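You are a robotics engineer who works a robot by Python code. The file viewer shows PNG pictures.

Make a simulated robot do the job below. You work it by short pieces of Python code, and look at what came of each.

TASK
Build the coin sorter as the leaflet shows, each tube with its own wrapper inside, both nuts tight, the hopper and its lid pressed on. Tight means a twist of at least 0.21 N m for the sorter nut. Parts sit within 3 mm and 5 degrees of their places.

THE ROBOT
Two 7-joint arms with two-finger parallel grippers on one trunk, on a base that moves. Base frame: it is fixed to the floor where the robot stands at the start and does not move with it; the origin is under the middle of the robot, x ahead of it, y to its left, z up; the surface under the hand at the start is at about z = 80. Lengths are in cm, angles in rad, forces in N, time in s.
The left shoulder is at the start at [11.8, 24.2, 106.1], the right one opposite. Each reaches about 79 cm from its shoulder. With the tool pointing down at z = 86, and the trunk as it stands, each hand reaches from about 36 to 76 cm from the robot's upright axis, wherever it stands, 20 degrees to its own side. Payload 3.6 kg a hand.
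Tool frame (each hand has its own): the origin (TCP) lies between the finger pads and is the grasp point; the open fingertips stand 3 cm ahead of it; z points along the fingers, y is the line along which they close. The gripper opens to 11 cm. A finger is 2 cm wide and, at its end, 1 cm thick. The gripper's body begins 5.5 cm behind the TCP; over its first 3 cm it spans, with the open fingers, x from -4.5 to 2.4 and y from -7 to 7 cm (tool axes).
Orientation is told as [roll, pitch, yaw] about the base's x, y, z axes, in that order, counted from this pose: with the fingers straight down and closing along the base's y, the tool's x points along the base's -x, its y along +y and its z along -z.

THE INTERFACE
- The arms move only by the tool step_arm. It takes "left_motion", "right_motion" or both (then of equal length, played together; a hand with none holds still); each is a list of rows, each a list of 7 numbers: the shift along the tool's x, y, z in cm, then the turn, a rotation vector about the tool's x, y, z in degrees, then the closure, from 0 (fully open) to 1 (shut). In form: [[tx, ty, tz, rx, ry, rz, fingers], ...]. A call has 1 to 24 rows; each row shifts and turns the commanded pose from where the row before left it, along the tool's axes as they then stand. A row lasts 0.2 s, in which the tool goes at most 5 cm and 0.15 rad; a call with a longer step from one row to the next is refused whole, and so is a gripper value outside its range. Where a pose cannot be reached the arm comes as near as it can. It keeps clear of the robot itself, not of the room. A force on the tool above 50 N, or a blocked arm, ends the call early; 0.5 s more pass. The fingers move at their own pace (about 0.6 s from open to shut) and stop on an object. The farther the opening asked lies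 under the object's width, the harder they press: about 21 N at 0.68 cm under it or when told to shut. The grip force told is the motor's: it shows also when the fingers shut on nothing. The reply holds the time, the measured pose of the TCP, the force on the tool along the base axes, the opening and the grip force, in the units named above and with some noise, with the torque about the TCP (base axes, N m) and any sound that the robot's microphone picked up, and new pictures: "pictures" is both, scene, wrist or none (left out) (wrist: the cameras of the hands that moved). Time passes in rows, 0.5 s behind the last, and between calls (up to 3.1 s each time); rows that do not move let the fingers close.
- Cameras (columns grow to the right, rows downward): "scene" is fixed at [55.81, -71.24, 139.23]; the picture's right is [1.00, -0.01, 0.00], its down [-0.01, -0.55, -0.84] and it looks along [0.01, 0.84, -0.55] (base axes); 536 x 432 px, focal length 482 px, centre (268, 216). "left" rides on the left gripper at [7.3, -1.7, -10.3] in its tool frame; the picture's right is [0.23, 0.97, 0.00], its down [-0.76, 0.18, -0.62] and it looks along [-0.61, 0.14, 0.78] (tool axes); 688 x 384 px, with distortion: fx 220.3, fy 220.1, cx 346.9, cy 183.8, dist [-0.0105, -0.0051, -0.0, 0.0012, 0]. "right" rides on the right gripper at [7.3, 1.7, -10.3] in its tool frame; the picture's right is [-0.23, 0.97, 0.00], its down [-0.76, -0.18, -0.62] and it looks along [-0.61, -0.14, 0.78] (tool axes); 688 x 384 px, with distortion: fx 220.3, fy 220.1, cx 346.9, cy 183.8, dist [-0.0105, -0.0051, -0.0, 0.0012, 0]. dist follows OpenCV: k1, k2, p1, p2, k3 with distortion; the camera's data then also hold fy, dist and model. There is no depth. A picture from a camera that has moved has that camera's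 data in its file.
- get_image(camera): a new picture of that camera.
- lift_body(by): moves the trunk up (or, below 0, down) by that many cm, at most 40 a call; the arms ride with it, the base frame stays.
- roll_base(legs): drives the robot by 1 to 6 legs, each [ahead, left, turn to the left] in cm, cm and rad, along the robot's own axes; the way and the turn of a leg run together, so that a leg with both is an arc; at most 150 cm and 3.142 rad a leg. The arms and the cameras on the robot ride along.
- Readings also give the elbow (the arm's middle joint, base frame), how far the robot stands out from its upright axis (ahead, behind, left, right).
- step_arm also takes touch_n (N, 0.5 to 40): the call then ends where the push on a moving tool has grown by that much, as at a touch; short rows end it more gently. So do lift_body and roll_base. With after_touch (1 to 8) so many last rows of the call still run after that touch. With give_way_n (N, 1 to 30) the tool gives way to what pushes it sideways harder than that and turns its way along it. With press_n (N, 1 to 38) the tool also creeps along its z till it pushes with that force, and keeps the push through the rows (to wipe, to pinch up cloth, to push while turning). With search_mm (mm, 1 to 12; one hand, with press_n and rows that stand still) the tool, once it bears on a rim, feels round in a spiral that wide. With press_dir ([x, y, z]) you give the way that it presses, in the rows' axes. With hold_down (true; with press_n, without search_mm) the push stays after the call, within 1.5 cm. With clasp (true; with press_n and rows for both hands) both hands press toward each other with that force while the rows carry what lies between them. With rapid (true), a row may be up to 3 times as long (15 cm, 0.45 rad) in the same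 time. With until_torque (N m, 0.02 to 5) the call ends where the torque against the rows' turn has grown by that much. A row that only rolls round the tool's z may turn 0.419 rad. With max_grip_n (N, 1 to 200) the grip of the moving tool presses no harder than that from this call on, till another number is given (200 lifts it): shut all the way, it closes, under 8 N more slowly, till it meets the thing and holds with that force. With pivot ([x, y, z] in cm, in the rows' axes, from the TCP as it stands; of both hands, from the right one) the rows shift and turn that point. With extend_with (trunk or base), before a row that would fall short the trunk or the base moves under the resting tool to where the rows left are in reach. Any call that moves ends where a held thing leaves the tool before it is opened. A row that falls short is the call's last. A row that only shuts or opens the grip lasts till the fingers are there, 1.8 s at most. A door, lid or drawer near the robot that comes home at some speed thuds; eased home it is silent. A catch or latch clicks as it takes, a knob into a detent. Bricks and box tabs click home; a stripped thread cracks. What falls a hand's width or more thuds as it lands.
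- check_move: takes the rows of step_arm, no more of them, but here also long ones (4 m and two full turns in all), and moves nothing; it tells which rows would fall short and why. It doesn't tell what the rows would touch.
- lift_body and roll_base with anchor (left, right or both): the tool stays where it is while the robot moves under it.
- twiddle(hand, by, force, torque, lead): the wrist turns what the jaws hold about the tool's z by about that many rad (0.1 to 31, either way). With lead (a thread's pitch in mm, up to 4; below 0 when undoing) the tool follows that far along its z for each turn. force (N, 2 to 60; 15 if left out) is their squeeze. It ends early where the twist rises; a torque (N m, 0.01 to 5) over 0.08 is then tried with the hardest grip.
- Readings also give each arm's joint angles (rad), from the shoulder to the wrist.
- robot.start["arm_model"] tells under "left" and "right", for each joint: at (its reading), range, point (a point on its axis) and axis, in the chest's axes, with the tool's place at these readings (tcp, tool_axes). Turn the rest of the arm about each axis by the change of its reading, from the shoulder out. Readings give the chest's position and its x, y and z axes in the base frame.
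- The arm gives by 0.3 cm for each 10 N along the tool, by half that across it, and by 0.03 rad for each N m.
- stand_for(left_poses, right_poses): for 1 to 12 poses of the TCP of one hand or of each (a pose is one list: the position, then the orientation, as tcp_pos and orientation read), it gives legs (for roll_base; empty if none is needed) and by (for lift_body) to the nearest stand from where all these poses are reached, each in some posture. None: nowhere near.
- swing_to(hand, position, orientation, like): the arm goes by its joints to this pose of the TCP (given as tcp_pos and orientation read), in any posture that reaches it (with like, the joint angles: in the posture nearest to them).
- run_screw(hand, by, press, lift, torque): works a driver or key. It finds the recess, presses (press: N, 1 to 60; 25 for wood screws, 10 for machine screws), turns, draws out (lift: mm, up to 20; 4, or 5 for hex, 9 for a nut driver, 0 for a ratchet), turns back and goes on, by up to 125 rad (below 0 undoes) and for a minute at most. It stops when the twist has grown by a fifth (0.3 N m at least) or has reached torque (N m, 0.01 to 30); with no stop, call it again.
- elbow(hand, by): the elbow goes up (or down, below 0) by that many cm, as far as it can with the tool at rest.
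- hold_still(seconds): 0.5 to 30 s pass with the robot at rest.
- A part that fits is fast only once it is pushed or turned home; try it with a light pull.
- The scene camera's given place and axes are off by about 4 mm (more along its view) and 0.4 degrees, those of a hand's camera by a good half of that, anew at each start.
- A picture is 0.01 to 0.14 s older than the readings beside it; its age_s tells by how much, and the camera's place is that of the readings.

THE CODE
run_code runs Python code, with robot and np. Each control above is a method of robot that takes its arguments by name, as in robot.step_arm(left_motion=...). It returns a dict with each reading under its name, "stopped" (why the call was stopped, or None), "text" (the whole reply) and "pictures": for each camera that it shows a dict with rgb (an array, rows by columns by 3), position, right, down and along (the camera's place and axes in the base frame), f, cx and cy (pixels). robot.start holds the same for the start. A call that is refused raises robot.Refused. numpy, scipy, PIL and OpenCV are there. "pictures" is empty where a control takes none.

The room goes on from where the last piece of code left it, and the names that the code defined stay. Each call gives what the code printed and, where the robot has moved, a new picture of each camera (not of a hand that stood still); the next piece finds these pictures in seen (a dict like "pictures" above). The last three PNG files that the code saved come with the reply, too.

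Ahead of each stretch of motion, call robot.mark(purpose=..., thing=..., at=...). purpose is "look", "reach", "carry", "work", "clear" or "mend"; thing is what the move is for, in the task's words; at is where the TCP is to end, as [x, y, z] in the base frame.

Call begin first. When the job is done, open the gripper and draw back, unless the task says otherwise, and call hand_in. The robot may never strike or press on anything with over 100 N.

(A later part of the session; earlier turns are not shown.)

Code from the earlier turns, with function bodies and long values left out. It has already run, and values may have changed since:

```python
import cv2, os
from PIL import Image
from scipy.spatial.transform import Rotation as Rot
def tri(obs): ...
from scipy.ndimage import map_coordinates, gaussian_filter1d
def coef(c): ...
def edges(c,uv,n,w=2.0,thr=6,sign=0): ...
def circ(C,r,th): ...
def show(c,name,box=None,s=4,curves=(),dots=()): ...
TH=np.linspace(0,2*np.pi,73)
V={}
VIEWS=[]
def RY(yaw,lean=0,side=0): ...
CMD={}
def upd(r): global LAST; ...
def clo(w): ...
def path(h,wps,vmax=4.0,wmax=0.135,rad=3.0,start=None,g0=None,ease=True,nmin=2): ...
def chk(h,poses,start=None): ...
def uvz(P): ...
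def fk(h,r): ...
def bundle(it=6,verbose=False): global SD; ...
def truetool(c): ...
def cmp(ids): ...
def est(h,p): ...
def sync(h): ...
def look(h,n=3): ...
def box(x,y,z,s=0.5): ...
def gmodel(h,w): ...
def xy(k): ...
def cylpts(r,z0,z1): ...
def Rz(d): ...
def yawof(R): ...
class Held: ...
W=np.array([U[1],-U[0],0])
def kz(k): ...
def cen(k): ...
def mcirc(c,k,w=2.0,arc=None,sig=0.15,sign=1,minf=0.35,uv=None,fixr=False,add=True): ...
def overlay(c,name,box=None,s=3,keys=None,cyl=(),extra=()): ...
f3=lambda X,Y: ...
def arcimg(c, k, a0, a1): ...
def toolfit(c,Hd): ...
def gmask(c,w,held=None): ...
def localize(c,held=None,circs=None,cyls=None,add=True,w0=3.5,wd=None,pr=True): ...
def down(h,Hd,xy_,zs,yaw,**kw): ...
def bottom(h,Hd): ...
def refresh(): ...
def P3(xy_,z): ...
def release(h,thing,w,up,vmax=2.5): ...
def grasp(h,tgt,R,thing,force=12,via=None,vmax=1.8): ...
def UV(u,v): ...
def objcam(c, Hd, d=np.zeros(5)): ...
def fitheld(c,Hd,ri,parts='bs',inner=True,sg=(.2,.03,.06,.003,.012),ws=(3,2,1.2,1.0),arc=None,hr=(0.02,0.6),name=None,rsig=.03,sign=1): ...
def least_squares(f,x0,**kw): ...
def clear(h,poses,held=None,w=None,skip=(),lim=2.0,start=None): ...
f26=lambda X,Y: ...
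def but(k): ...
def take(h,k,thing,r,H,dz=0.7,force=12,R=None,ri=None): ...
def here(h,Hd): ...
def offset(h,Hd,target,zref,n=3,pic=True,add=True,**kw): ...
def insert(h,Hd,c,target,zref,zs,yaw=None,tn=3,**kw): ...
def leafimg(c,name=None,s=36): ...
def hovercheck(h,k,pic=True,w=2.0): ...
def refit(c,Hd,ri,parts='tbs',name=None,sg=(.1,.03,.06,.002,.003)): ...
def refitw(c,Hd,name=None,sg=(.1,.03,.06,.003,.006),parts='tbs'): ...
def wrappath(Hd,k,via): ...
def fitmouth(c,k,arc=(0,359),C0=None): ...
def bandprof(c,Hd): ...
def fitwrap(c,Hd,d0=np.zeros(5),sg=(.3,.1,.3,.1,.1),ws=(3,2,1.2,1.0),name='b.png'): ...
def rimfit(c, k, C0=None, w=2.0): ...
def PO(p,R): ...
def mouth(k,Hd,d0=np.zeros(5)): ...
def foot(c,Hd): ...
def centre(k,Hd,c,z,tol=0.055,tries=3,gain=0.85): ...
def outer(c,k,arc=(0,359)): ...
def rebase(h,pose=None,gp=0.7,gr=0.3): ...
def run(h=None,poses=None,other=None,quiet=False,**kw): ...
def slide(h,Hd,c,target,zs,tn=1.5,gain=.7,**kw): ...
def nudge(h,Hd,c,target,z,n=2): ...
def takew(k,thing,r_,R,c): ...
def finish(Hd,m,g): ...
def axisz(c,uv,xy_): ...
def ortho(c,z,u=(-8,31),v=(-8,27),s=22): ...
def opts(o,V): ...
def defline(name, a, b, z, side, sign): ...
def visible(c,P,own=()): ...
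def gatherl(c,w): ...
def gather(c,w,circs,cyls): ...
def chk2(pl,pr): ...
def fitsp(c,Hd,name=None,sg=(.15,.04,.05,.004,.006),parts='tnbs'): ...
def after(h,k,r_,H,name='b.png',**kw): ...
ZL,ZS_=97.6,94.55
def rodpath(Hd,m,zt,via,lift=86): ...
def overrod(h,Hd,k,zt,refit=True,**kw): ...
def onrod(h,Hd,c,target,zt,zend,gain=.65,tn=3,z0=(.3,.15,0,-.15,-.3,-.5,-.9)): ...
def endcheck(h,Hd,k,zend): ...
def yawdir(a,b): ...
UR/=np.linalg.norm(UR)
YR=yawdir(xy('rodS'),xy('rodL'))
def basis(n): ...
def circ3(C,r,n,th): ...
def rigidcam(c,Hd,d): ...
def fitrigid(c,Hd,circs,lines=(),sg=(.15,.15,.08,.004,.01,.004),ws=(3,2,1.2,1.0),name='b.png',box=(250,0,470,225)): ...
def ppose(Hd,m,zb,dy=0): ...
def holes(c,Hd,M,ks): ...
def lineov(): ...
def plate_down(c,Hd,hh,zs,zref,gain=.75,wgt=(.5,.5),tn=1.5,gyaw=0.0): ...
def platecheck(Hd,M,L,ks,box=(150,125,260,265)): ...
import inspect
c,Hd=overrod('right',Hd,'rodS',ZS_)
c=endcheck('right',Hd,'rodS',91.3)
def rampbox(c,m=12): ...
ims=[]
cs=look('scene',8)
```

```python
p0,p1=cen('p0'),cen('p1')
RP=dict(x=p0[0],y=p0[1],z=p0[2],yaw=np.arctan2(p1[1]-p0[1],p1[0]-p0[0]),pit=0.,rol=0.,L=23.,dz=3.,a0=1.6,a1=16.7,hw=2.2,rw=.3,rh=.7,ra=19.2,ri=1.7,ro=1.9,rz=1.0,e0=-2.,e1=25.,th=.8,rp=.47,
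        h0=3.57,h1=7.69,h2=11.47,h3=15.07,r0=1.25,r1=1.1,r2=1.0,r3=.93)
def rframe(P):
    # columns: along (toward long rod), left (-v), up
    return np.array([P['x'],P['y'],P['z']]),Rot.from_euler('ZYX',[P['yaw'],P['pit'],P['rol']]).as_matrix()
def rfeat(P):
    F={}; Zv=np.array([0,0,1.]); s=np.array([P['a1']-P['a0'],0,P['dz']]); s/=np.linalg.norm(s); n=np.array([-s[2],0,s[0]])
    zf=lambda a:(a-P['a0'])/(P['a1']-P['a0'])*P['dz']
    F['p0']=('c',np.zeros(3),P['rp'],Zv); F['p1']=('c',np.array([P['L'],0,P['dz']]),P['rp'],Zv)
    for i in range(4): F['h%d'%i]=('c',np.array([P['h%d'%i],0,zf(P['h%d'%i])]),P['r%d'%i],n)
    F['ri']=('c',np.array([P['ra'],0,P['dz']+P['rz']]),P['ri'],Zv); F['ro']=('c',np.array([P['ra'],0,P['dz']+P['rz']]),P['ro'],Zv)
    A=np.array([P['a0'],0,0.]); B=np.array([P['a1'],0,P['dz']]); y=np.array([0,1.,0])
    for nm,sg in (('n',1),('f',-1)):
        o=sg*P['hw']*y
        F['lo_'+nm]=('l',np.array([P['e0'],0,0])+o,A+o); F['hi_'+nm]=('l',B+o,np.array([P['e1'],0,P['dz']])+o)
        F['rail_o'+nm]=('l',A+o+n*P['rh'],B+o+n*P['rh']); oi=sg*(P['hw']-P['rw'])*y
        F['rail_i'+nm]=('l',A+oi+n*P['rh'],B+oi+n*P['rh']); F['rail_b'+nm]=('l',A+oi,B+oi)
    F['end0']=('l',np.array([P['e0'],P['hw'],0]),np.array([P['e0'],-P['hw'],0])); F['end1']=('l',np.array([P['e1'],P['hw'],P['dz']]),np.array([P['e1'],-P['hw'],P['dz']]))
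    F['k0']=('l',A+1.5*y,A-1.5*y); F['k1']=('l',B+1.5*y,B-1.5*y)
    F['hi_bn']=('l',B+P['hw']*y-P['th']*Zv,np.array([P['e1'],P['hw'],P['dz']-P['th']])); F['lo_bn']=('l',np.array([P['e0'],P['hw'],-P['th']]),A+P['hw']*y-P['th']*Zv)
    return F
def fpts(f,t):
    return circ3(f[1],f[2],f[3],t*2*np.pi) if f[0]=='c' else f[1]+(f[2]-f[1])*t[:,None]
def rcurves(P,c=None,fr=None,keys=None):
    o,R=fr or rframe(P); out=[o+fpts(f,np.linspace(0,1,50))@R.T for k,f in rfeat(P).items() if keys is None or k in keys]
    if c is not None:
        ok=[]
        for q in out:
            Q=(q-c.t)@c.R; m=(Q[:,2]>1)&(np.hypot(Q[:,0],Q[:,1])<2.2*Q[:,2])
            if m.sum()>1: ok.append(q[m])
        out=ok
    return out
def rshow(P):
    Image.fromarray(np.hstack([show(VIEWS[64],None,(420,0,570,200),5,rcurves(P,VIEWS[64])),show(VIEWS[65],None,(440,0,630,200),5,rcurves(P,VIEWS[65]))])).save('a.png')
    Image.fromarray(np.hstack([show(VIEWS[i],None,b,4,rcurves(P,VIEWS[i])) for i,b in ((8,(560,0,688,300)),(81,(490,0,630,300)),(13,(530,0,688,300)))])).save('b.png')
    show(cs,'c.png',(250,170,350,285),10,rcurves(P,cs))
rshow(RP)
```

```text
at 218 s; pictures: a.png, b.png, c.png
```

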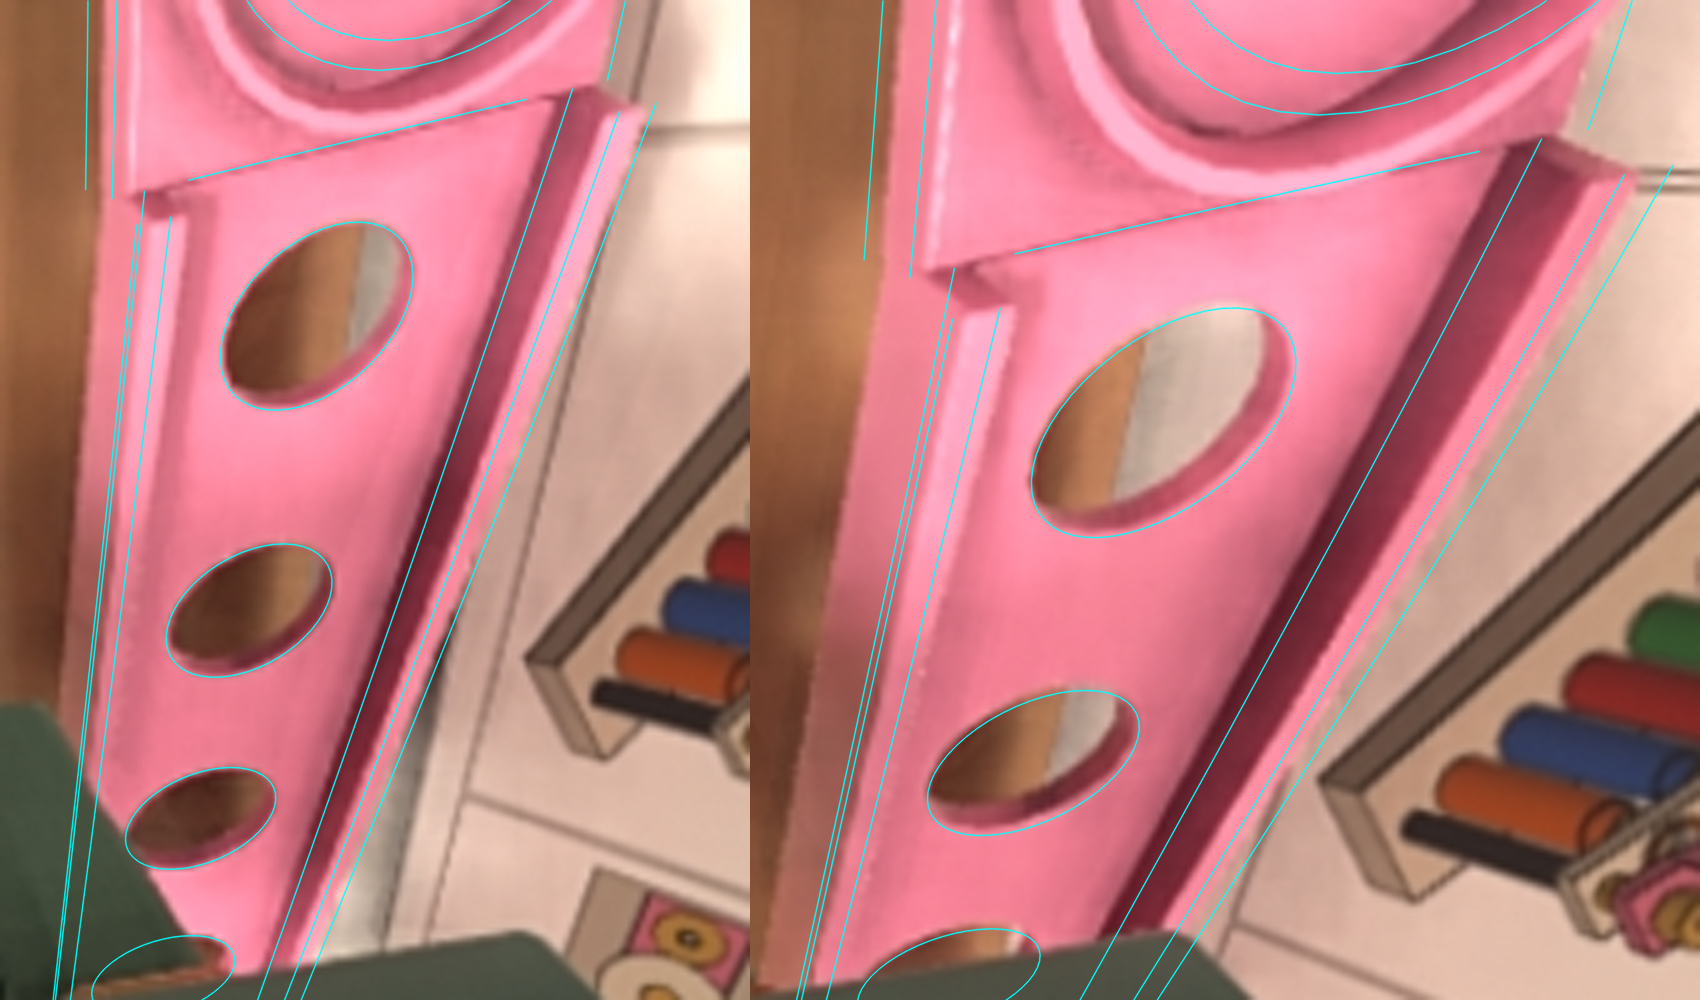

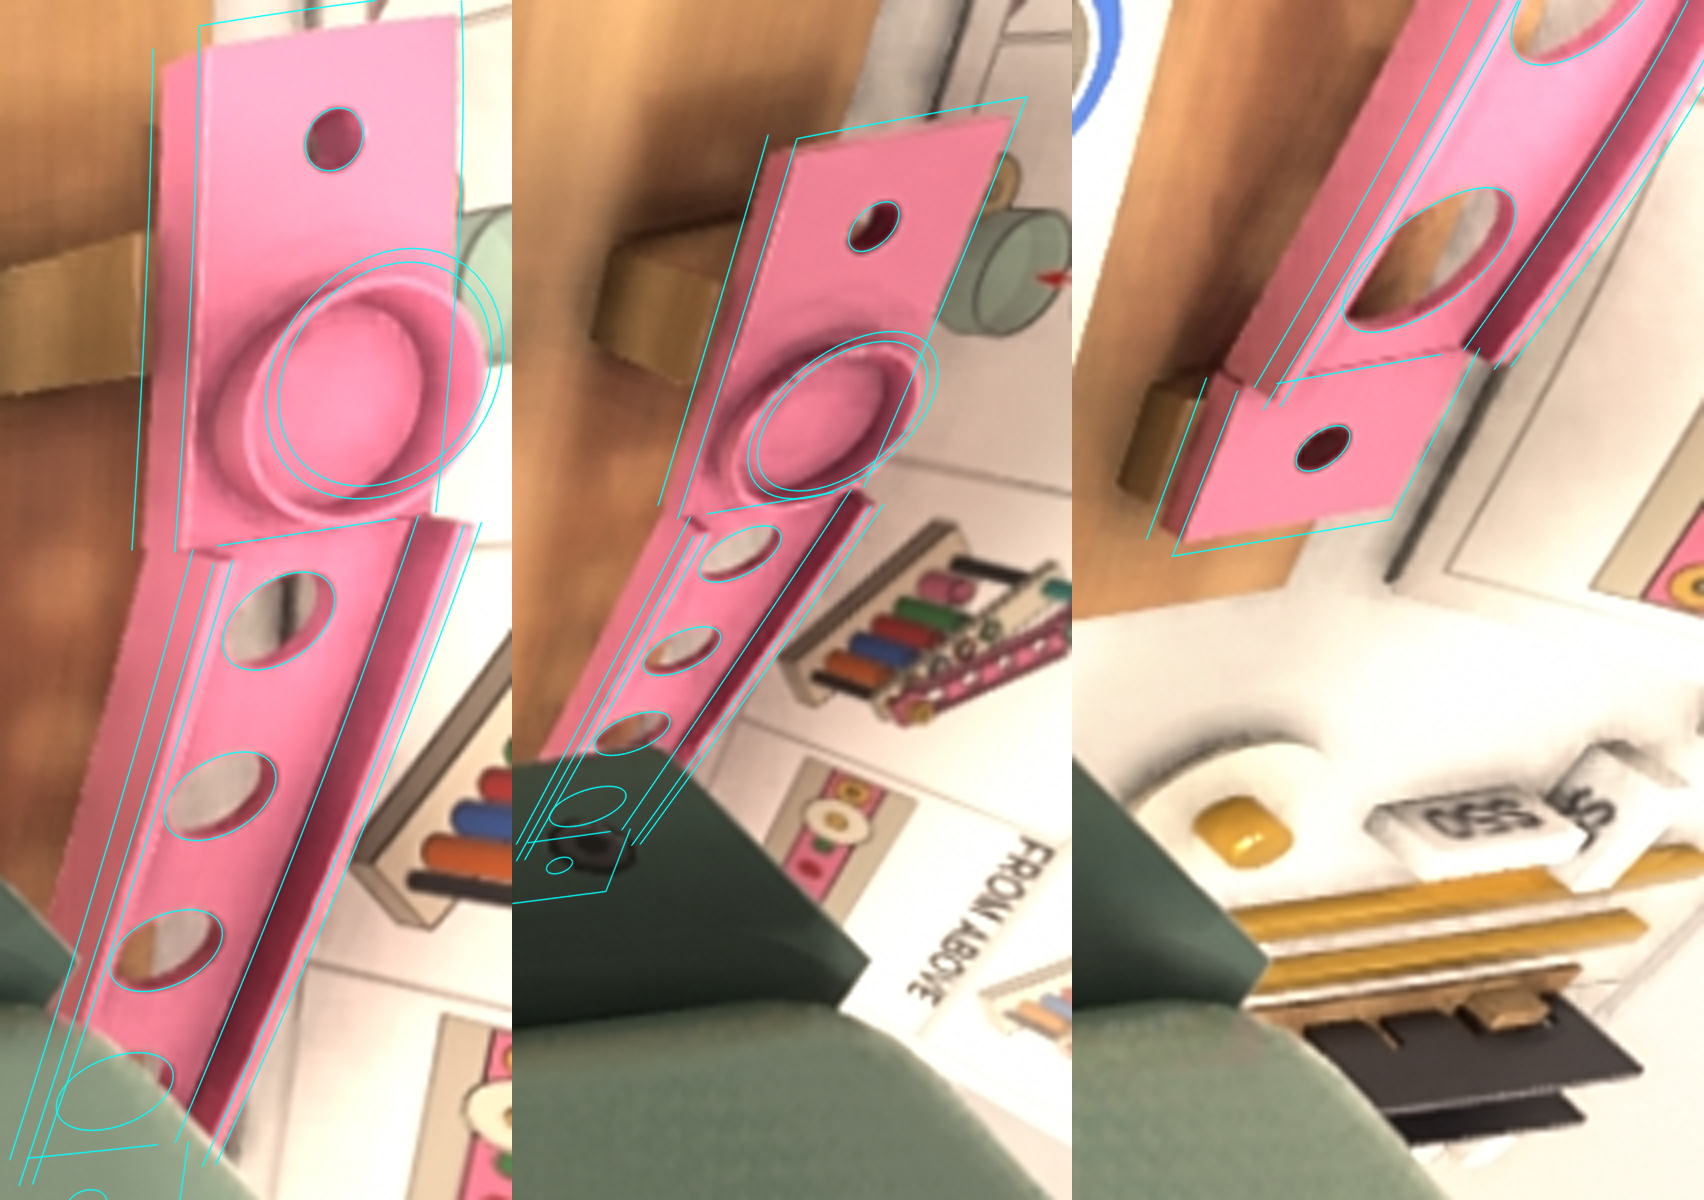

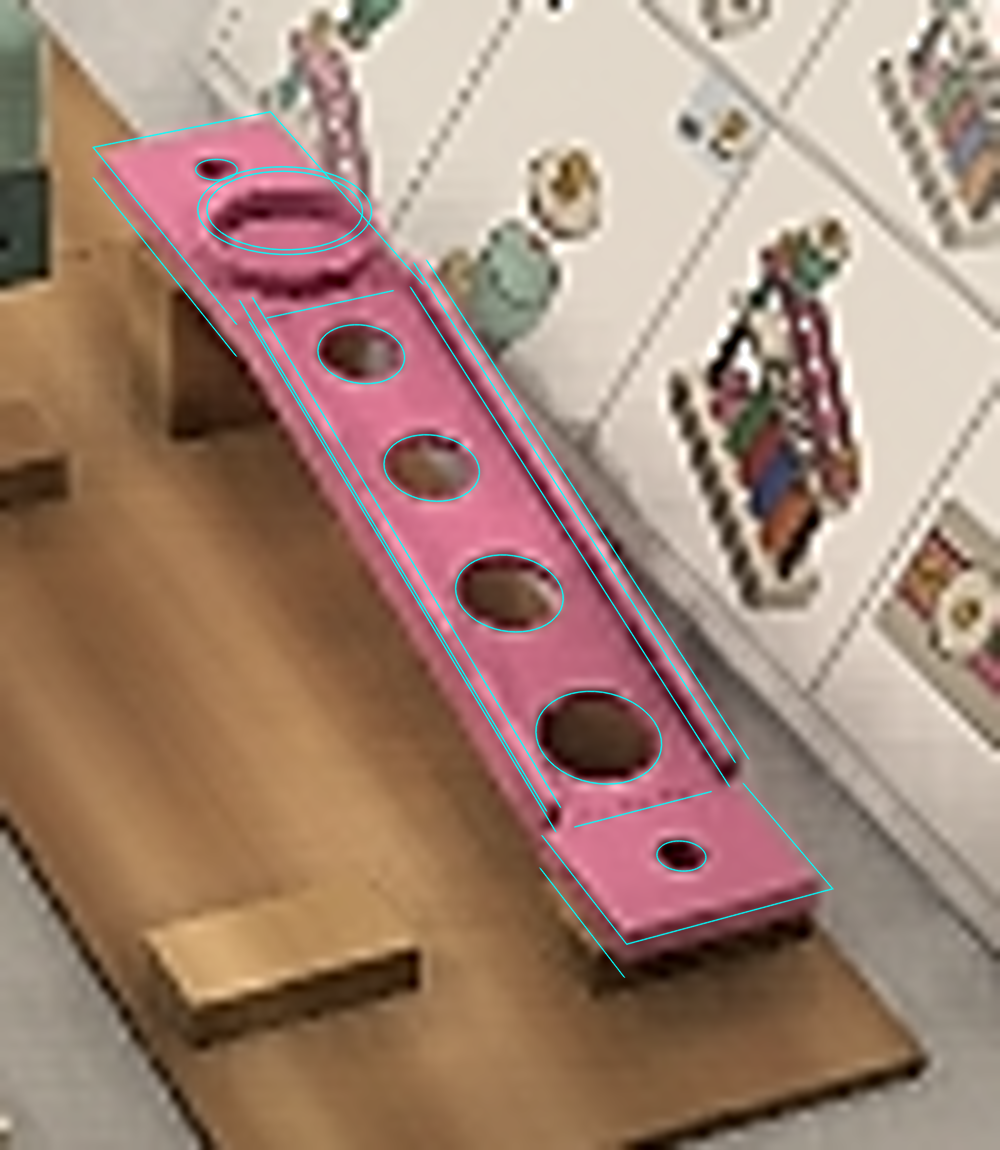

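```python
RP.update(hw=2.02,e0=-1.7,e1=24.7,a0=1.8,ra=18.8,rz=.8,ri=1.65,ro=1.85,rh=.75,r0=1.22,r1=1.05,r2=.97,r3=.9)
def vismask(c,P,wd=4.0):
    m=getattr(c,'mask',None)
    if m is None: m=gmask(c,wd) if c.nm!='S' else np.zeros(c.rgb.shape[:2],np.uint8)
    Q=(P-c.t)@c.R; uv=np.round(np.nan_to_num(c.proj(P))).astype(int); h,w=c.rgb.shape[:2]
    ok=(Q[:,2]>1)&(np.hypot(Q[:,0],Q[:,1])<2.0*Q[:,2])&(uv[:,0]>4)&(uv[:,0]<w-5)&(uv[:,1]>4)&(uv[:,1]<h-5)
    return ok&(m[np.clip(uv[:,1],0,h-1),np.clip(uv[:,0],0,w-1)]==0)
def gatherF(c,F,o,R,w,keys,thr=4):
    E=[]; coef(c)
    for k in keys:
        f=F[k]; t=np.linspace(0,1,40,endpoint=False) if f[0]=='c' else np.linspace(.06,.94,30)
        P=o+fpts(f,t)@R.T; ok=vismask(c,P)
        if ok.sum()<5: continue
        t=t[ok]; uv=c.proj(P[ok]); tg=c.proj(o+fpts(f,t+1e-4)@R.T)-uv; n=np.stack([tg[:,1],-tg[:,0]],-1); n/=np.linalg.norm(n,axis=1,keepdims=True)
        m,g,_=edges(c,uv,n,w,thr)
        if g.sum()>=4: E.append((k,t[g],m[g],n[g]))
    return E
def fitmodel(P,feat,frame,views,free,sg,ws=(2.5,1.8,1.2,1.0),vs=.04):
    P=dict(P); nv=len(views); D=np.zeros((nv,3)); P0=dict(P)
    for w in ws:
        F=feat(P); o,R=frame(P); EE=[gatherF(c,F,o+D[i],R,w,keys) for i,(c,keys) in enumerate(views)]
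        def f(x,det=False):
            Q=dict(P); Q.update(zip(free,x)); F=feat(Q); o,R=frame(Q); Dx=x[len(free):].reshape(nv,3); res=[]; info=[]
            for i,((c,_),E) in enumerate(zip(views,EE)):
                for k,t,m,n in E:
                    e=((c.proj(o+Dx[i]+fpts(F[k],t)@R.T)-m)*n).sum(1); res.append(np.sign(e)*.35*np.sqrt(np.log1p((e/.35)**2))/(.25*np.sqrt(max(len(e)/6,1)))); info.append((c.id,k,len(e),round(float(np.median(e)),2),round(float(np.median(np.abs(e))),2)))
            if det: return info
            return np.r_[np.concatenate(res),Dx.ravel()/vs,[(Q[k]-P0[k])/sg.get(k,.3) for k in free]]
        s=least_squares(f,np.r_[[P[k] for k in free],D.ravel()],x_scale=np.r_[[sg.get(k,.3) for k in free],np.full(nv*3,vs)]); P.update(zip(free,s.x)); D=s.x[len(free):].reshape(nv,3)
    sd=np.sqrt(np.diag(np.linalg.inv(s.jac.T@s.jac)))
    print({k:(round(float(P[k]),3),round(float(e),3)) for k,e in zip(free,sd)}); return P,D,f(s.x,True)
KR=['p0','p1','h0','h1','h2','h3','ri','ro','lo_n','lo_f','hi_n','hi_f','rail_on','rail_of','rail_if','rail_bf','end0','end1','hi_bn','lo_bn']
KL=[k for k in KR if k not in('rail_on',)]
views=[(VIEWS[i],KR) for i in (8,9,12,13,21,25,30,64,65,80,81,82,83,84,85)]+[(cs,['p0','p1','h0','h1','h2','h3','lo_f','hi_n','end1','rail_of'])]
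RP2,D,info=fitmodel(RP,rfeat,rframe,views,[k for k in RP if k not in('L',)],dict(yaw=.01,pit=.003,rol=.005,dz=.05,x=.1,y=.1,z=.1))
print(D.round(2).tolist()); print([i for i in info if i[4]>.4]); rshow(RP2)
```

```text
{'x': (67.046, 0.013), 'y': (1.68, 0.011), 'z': (82.433, 0.014), 'yaw': (1.953, 0.001), 'pit': (0.001, 0.001), 'rol': (-0.008, 0.002), 'dz': (3.029, 0.021), 'a0': (1.649, 0.027), 'a1': (16.71, 0.032), 'hw': (2.089, 0.004), 'rw': (0.358, 0.004), 'rh': (0.707, 0.003), 'ra': (18.901, 0.007), 'ri': (1.722, 0.004), 'ro': (1.887, 0.004), 'rz': (0.731, 0.006), 'e0': (-1.693, 0.006), 'e1': (24.684, 0.007), 'th': (0.733, 0.005), 'rp': (0.482, 0.002), 'h0': (3.625, 0.008), 'h1': (7.722, 0.008), 'h2': (11.524, 0.009), 'h3': (15.114, 0.008), 'r0': (1.217, 0.005), 'r1': (1.08, 0.004), 'r2': (0.978, 0.004), 'r3': (0.911, 0.003)}
[[-0.01, -0.01, 0.04], [0.0, 0.01, 0.02], [0.01, -0.0, -0.02], [0.0, -0.01, -0.01], [-0.0, -0.01, 0.01], [0.0, 0.0, 0.01], [-0.01, 0.01, 0.01], [0.02, -0.0, 0.03], [0.04, -0.02, -0.09], [-0.0, 0.02, 0.01], [0.02, -0.01, -0.01], [-0.02, 0.0, 0.0], [-0.02, -0.01, 0.0], [-0.01, 0.01, -0.01], [0.0, -0.0, -0.02], [-0.01, 0.02, 0.03]]
[(8, 'hi_f', 23, -0.03, 0.52), (9, 'ri', 6, 0.44, 0.44), (21, 'hi_f', 8, 0.59, 0.59), (80, 'h1', 39, -0.6, 0.6), (80, 'ri', 25, 0.48, 0.48), (80, 'lo_n', 9, -0.61, 0.61), (81, 'ri', 19, 0.64, 0.65)]
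at 218 s; pictures: a.png, b.png, c.png
```

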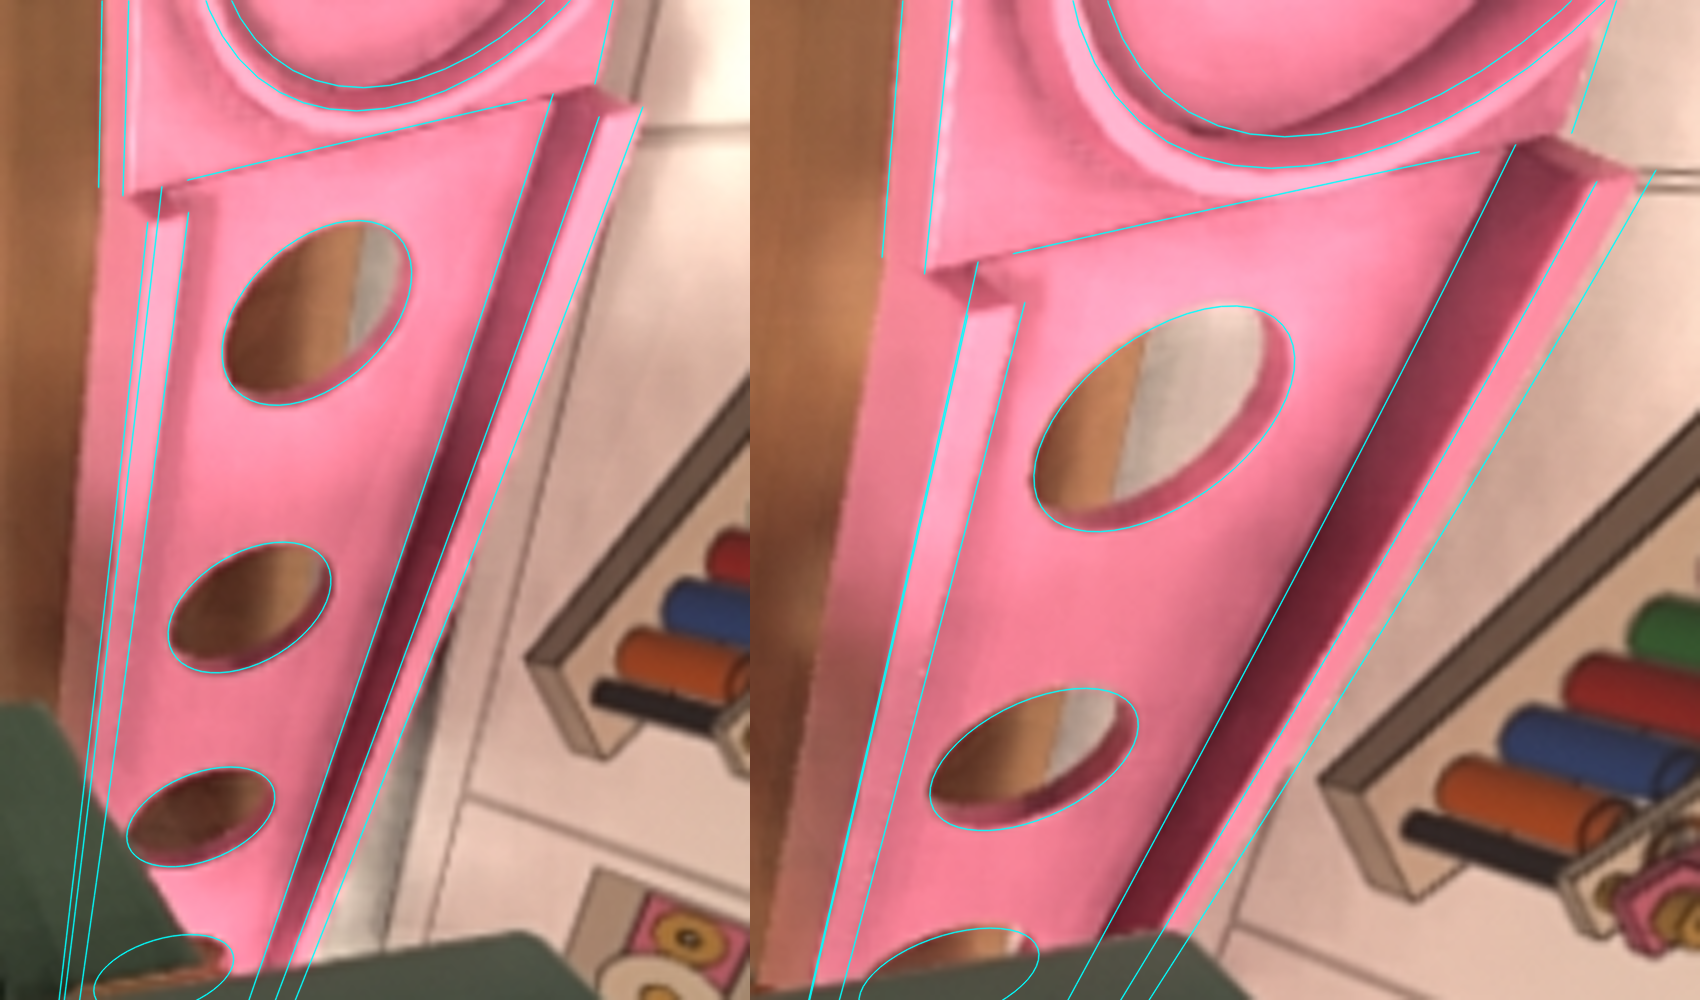

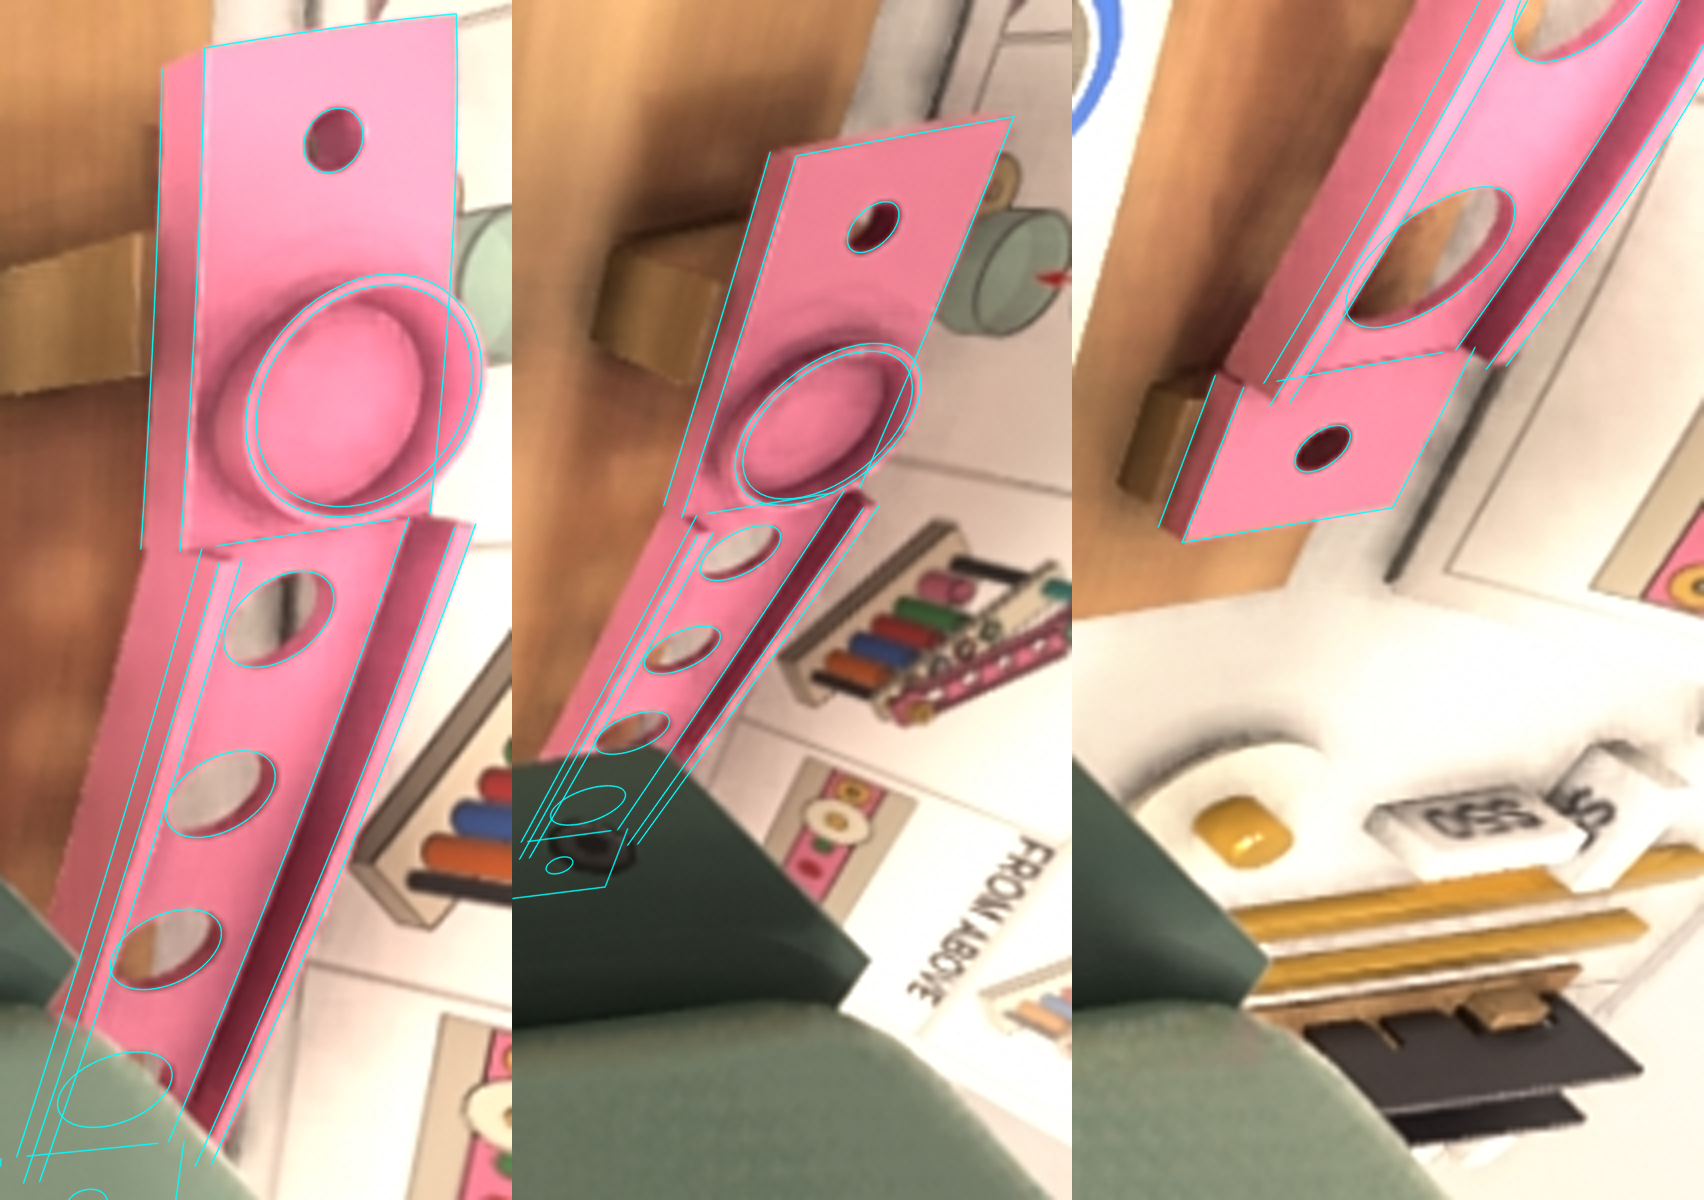

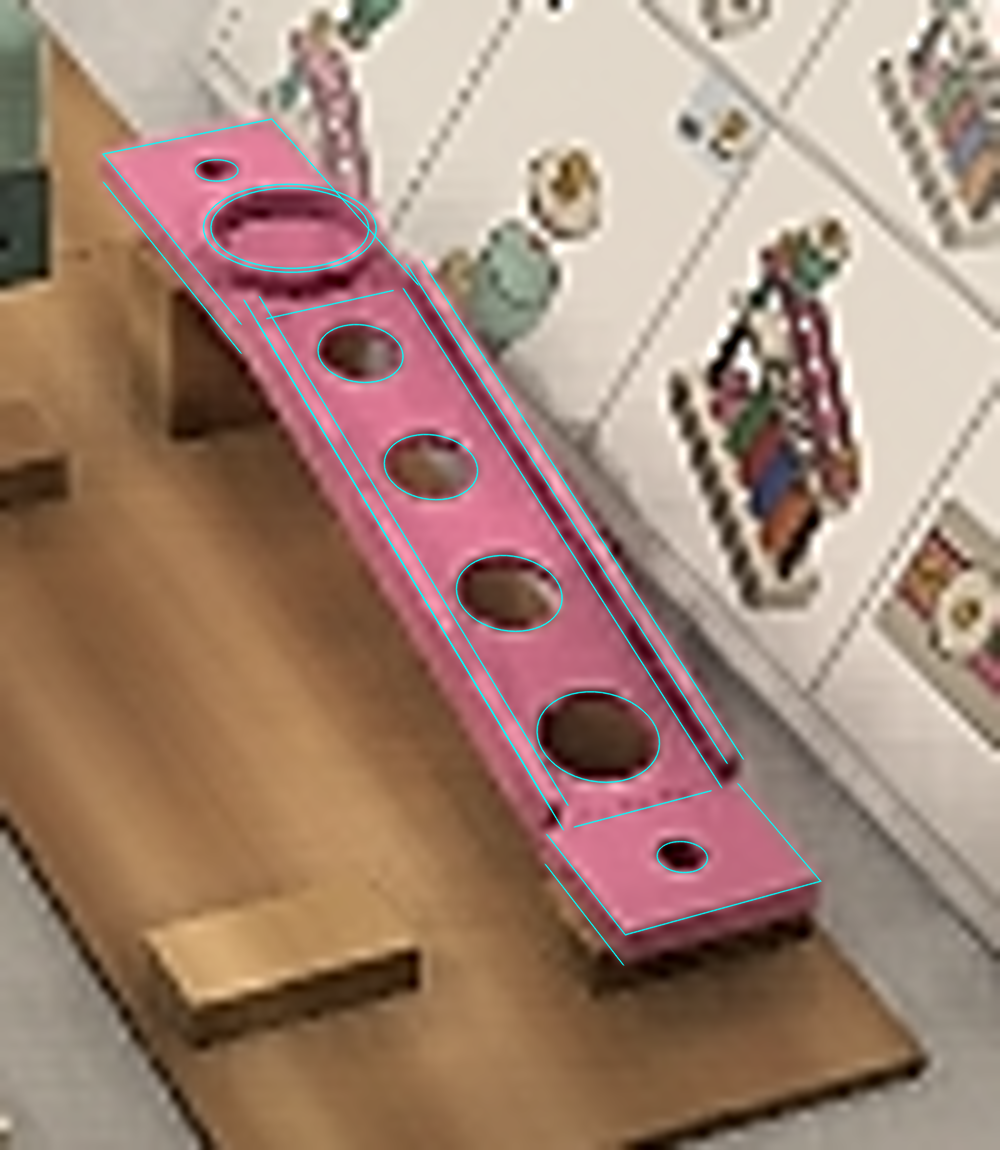

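```python
RP2.update(ra=18.72,rz=.72,ri=1.72,ro=1.92,rol=0,pit=0,dz=3.0)
RP,D,info=fitmodel(RP2,rfeat,rframe,views,[k for k in RP if k not in('L','rol','pit','dz')],dict(yaw=.01,x=.1,y=.1,z=.1),ws=(1.5,1.2,1.0))
Image.fromarray(np.hstack([show(VIEWS[i],None,b,7,rcurves(RP,VIEWS[i],keys=['ri','ro','p1'])) for i,b in ((8,(600,50,688,140)),(81,(525,65,613,155)),(21,(600,50,688,140)))])).save('a.png')
o,Rr=rframe(RP); ag=13.0; zf=lambda a:(a-RP['a0'])/(RP['a1']-RP['a0'])*RP['dz']
gR=o+Rr@[ag,0,zf(ag)+1.2]; yR=np.degrees(RP['yaw'])-180; print(gR,uvz(gR),yR)
p,R=CMD['right']
ps=path('right',[(p+[0,0,5],R,clo(4)),(P3(UV(8,12),98),RY(yR),clo(6.5)),(gR+[0,0,6],RY(yR),clo(6.5)),(gR,RY(yR),clo(6.5))])
chk('right',ps); clear('right',ps[2:],start=ps[1][:2],w=6.5)
```

```text
{'x': (67.051, 0.012), 'y': (1.681, 0.011), 'z': (82.423, 0.014), 'yaw': (1.954, 0.0), 'a0': (1.628, 0.025), 'a1': (16.712, 0.023), 'hw': (2.103, 0.002), 'rw': (0.359, 0.004), 'rh': (0.703, 0.003), 'ra': (18.81, 0.006), 'ri': (1.802, 0.003), 'ro': (1.95, 0.003), 'rz': (0.727, 0.004), 'e0': (-1.696, 0.006), 'e1': (24.683, 0.007), 'th': (0.725, 0.004), 'rp': (0.484, 0.002), 'h0': (3.624, 0.008), 'h1': (7.72, 0.008), 'h2': (11.522, 0.008), 'h3': (15.116, 0.007), 'r0': (1.221, 0.005), 'r1': (1.081, 0.004), 'r2': (0.981, 0.004), 'r3': (0.915, 0.003)}
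[62.195 13.74  85.885] [12.958 19.482 85.885] -68.06978604548624
right hand would fall short: row 8, 9 (row 8: joint 2 at its end (1 is at the shoulder); short by 2.1 cm and 0.0 rad; the last pose is in reach with the trunk moved by -15.0 cm; with extend_with the robot looks for a place from which the rows are in reach)
clearance {'zmin/fing': 82.88, 'rodS/fing': 1.72, 'leaflet/fing': 2.55}
at 218 s; pictures: scene, a.png
```

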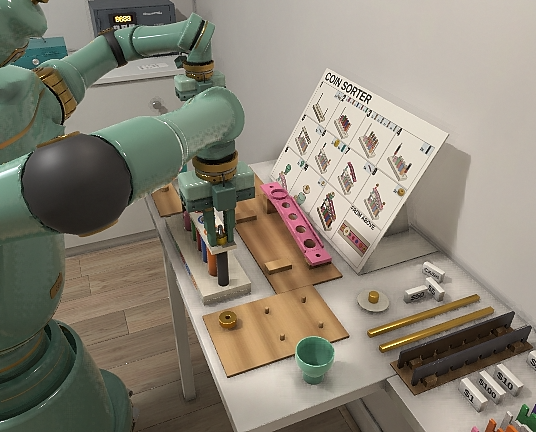

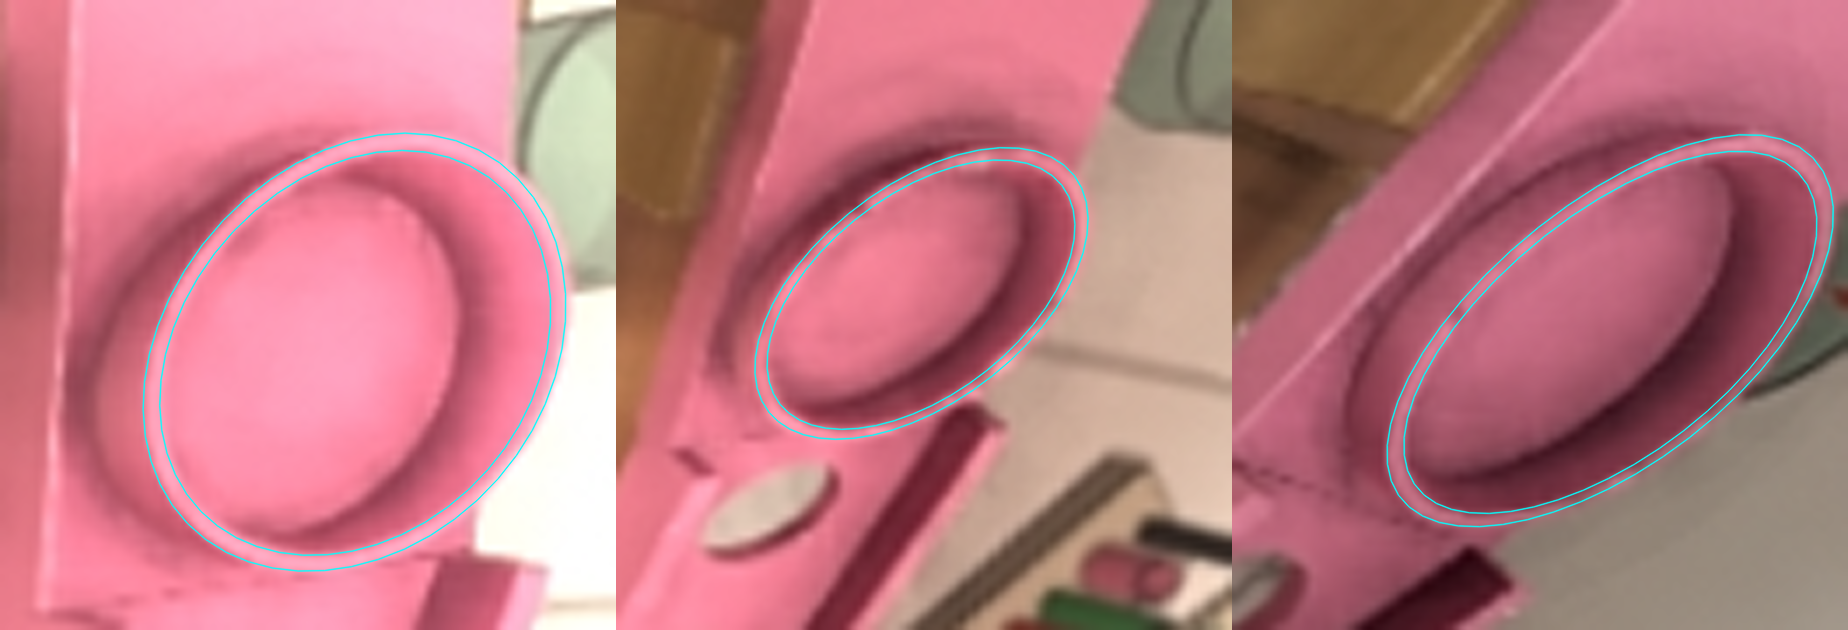

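```python
seat=P3(xy('rodS'),93.45)+UR*ag+[0,0,zf(ag)+1.2]
for ln in (11.3,16,22):
    Rg=RY(yR,ln); Rs=RY(YR,ln)
    ps=path('right',[(p+[0,0,5],R,clo(4)),(P3(UV(8,12),98),Rg,clo(6.5)),(gR+[0,0,6],Rg,clo(6.5)),(gR,Rg,clo(6.5)),(gR+[0,0,9],Rg),(seat+[0,0,5],Rs),(seat,Rs)],rad=.01)
    print('right',ln,len(ps)); chk('right',ps)
for ln in (0,-8):
    Rg=RY(yR,ln); Rs=RY(YR,ln)
    ps=path('left',[(gR+[0,0,10],Rg,clo(6.5)),(gR,Rg,clo(6.5)),(gR+[0,0,9],Rg),(seat+[0,0,5],Rs),(seat,Rs)],rad=.01)
    print('left',ln,len(ps)); chk('left',ps)
print(np.round(LAST['right_joint angles'],2),np.round(LAST['left_joint angles'],2)); 
for h in ('left','right'): print([np.round(j['range'],2).tolist() for j in robot.start['arm_model'][h]['joints']] if 'joints' in robot.start['arm_model'][h] else robot.start['arm_model'][h])
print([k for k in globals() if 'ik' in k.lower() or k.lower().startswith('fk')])
```

```text
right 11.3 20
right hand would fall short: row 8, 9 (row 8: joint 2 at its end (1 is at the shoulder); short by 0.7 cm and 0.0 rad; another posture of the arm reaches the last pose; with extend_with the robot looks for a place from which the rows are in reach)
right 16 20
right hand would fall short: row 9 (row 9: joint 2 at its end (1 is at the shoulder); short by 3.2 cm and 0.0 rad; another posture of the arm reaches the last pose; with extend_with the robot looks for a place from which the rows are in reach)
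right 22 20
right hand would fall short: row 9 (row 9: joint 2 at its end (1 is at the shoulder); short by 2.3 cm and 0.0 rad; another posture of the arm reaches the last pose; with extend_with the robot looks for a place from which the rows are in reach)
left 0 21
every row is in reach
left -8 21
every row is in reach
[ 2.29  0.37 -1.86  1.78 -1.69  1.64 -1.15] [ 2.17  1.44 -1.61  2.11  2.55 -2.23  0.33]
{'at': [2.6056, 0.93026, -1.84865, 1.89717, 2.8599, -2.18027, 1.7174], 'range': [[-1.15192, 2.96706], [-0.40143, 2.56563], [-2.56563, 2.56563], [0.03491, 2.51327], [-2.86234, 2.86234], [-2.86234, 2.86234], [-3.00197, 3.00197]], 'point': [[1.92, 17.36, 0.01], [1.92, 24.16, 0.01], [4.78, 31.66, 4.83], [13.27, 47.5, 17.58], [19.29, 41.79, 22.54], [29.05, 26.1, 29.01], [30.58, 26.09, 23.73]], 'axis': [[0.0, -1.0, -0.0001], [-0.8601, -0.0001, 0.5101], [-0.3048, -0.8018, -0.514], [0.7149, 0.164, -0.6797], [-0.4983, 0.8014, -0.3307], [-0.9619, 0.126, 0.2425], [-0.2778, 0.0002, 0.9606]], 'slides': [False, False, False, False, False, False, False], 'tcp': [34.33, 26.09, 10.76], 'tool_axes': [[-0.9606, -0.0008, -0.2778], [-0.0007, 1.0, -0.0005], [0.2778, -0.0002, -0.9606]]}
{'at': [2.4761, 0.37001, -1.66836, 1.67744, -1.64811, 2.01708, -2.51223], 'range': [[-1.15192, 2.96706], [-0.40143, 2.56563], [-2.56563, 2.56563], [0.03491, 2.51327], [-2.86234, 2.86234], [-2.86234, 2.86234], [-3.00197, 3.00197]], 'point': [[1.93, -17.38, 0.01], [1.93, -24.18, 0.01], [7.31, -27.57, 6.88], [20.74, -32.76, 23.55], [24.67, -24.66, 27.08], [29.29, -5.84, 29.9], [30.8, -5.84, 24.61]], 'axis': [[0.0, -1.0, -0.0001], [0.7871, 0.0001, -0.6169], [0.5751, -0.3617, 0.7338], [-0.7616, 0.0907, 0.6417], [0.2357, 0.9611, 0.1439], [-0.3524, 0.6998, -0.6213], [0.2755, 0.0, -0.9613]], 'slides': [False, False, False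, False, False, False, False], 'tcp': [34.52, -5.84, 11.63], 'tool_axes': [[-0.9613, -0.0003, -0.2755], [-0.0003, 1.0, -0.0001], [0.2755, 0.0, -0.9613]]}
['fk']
at 218 s; pictures: scene
```

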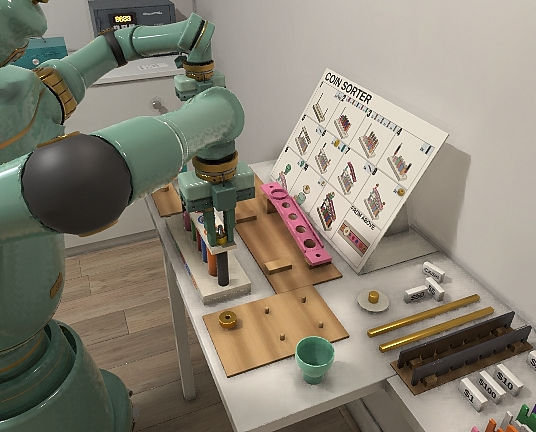

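```python
ims=[]
for i in (78,79,82,83):
    cc=VIEWS[i]; u=cc.proj(P3(xy('nutR'),81.3)); ims.append(show(cc,None,(u[0]-30,u[1]-28,u[0]+30,u[1]+28),7,[circ(P3(xy('nutR'),z),1.45,TH) for z in (80.42,81.94)]))
u=cs.proj(P3(xy('nutR'),81.3)); a=show(cs,None,(u[0]-15,u[1]-14,u[0]+15,u[1]+14),14); b=show(cs,None,(u[0]-15,u[1]-14,u[0]+15,u[1]+14),14,[circ(P3(xy('nutR'),z),1.45,TH) for z in (80.42,81.94)])
ims=[cv2.resize(i,(420,392)) for i in ims+[a,b]]
Image.fromarray(np.vstack([np.hstack(ims[:3]),np.hstack(ims[3:])])).save('a.png')
# thread profile
for cc,k,zt in ((VIEWS[78],'rodS',ZS_),(VIEWS[9],'rodL',ZL),(VIEWS[8],'rodL',ZL)):
    zs=np.arange(zt-2.0,zt+.2,.01); d=cc.t[:2]-xy(k); a0=np.arctan2(d[1],d[0]); an=a0+np.linspace(-1.3,1.3,100)
    P=np.stack([xy(k)[0]+.39*np.cos(an)[None]+0*zs[:,None],xy(k)[1]+.39*np.sin(an)[None]+0*zs[:,None],zs[:,None]+0*an[None]],-1)[::-1]
    uv=cc.proj(P).astype(np.float32); im=cv2.remap(cc.rgb,uv[...,0],uv[...,1],cv2.INTER_CUBIC); ims.append(cv2.resize(im,None,fx=4,fy=4))
    g=im.astype(float).mean(2)[45:150]; g-=gaussian_filter1d(g,10,axis=0); fs=np.linspace(4,14,200); S=[np.abs((g*np.exp(2j*np.pi*f*np.arange(len(g))*.01)[:,None]).sum(0)).mean() for f in fs]; print('pitch',10/fs[np.argmax(S)])
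Image.fromarray(np.hstack(ims[-3:])).save('b.png')
```

```text
pitch 1.2547288776796972
pitch 2.5
pitch 2.352245862884161
at 218 s; pictures: a.png, b.png
```

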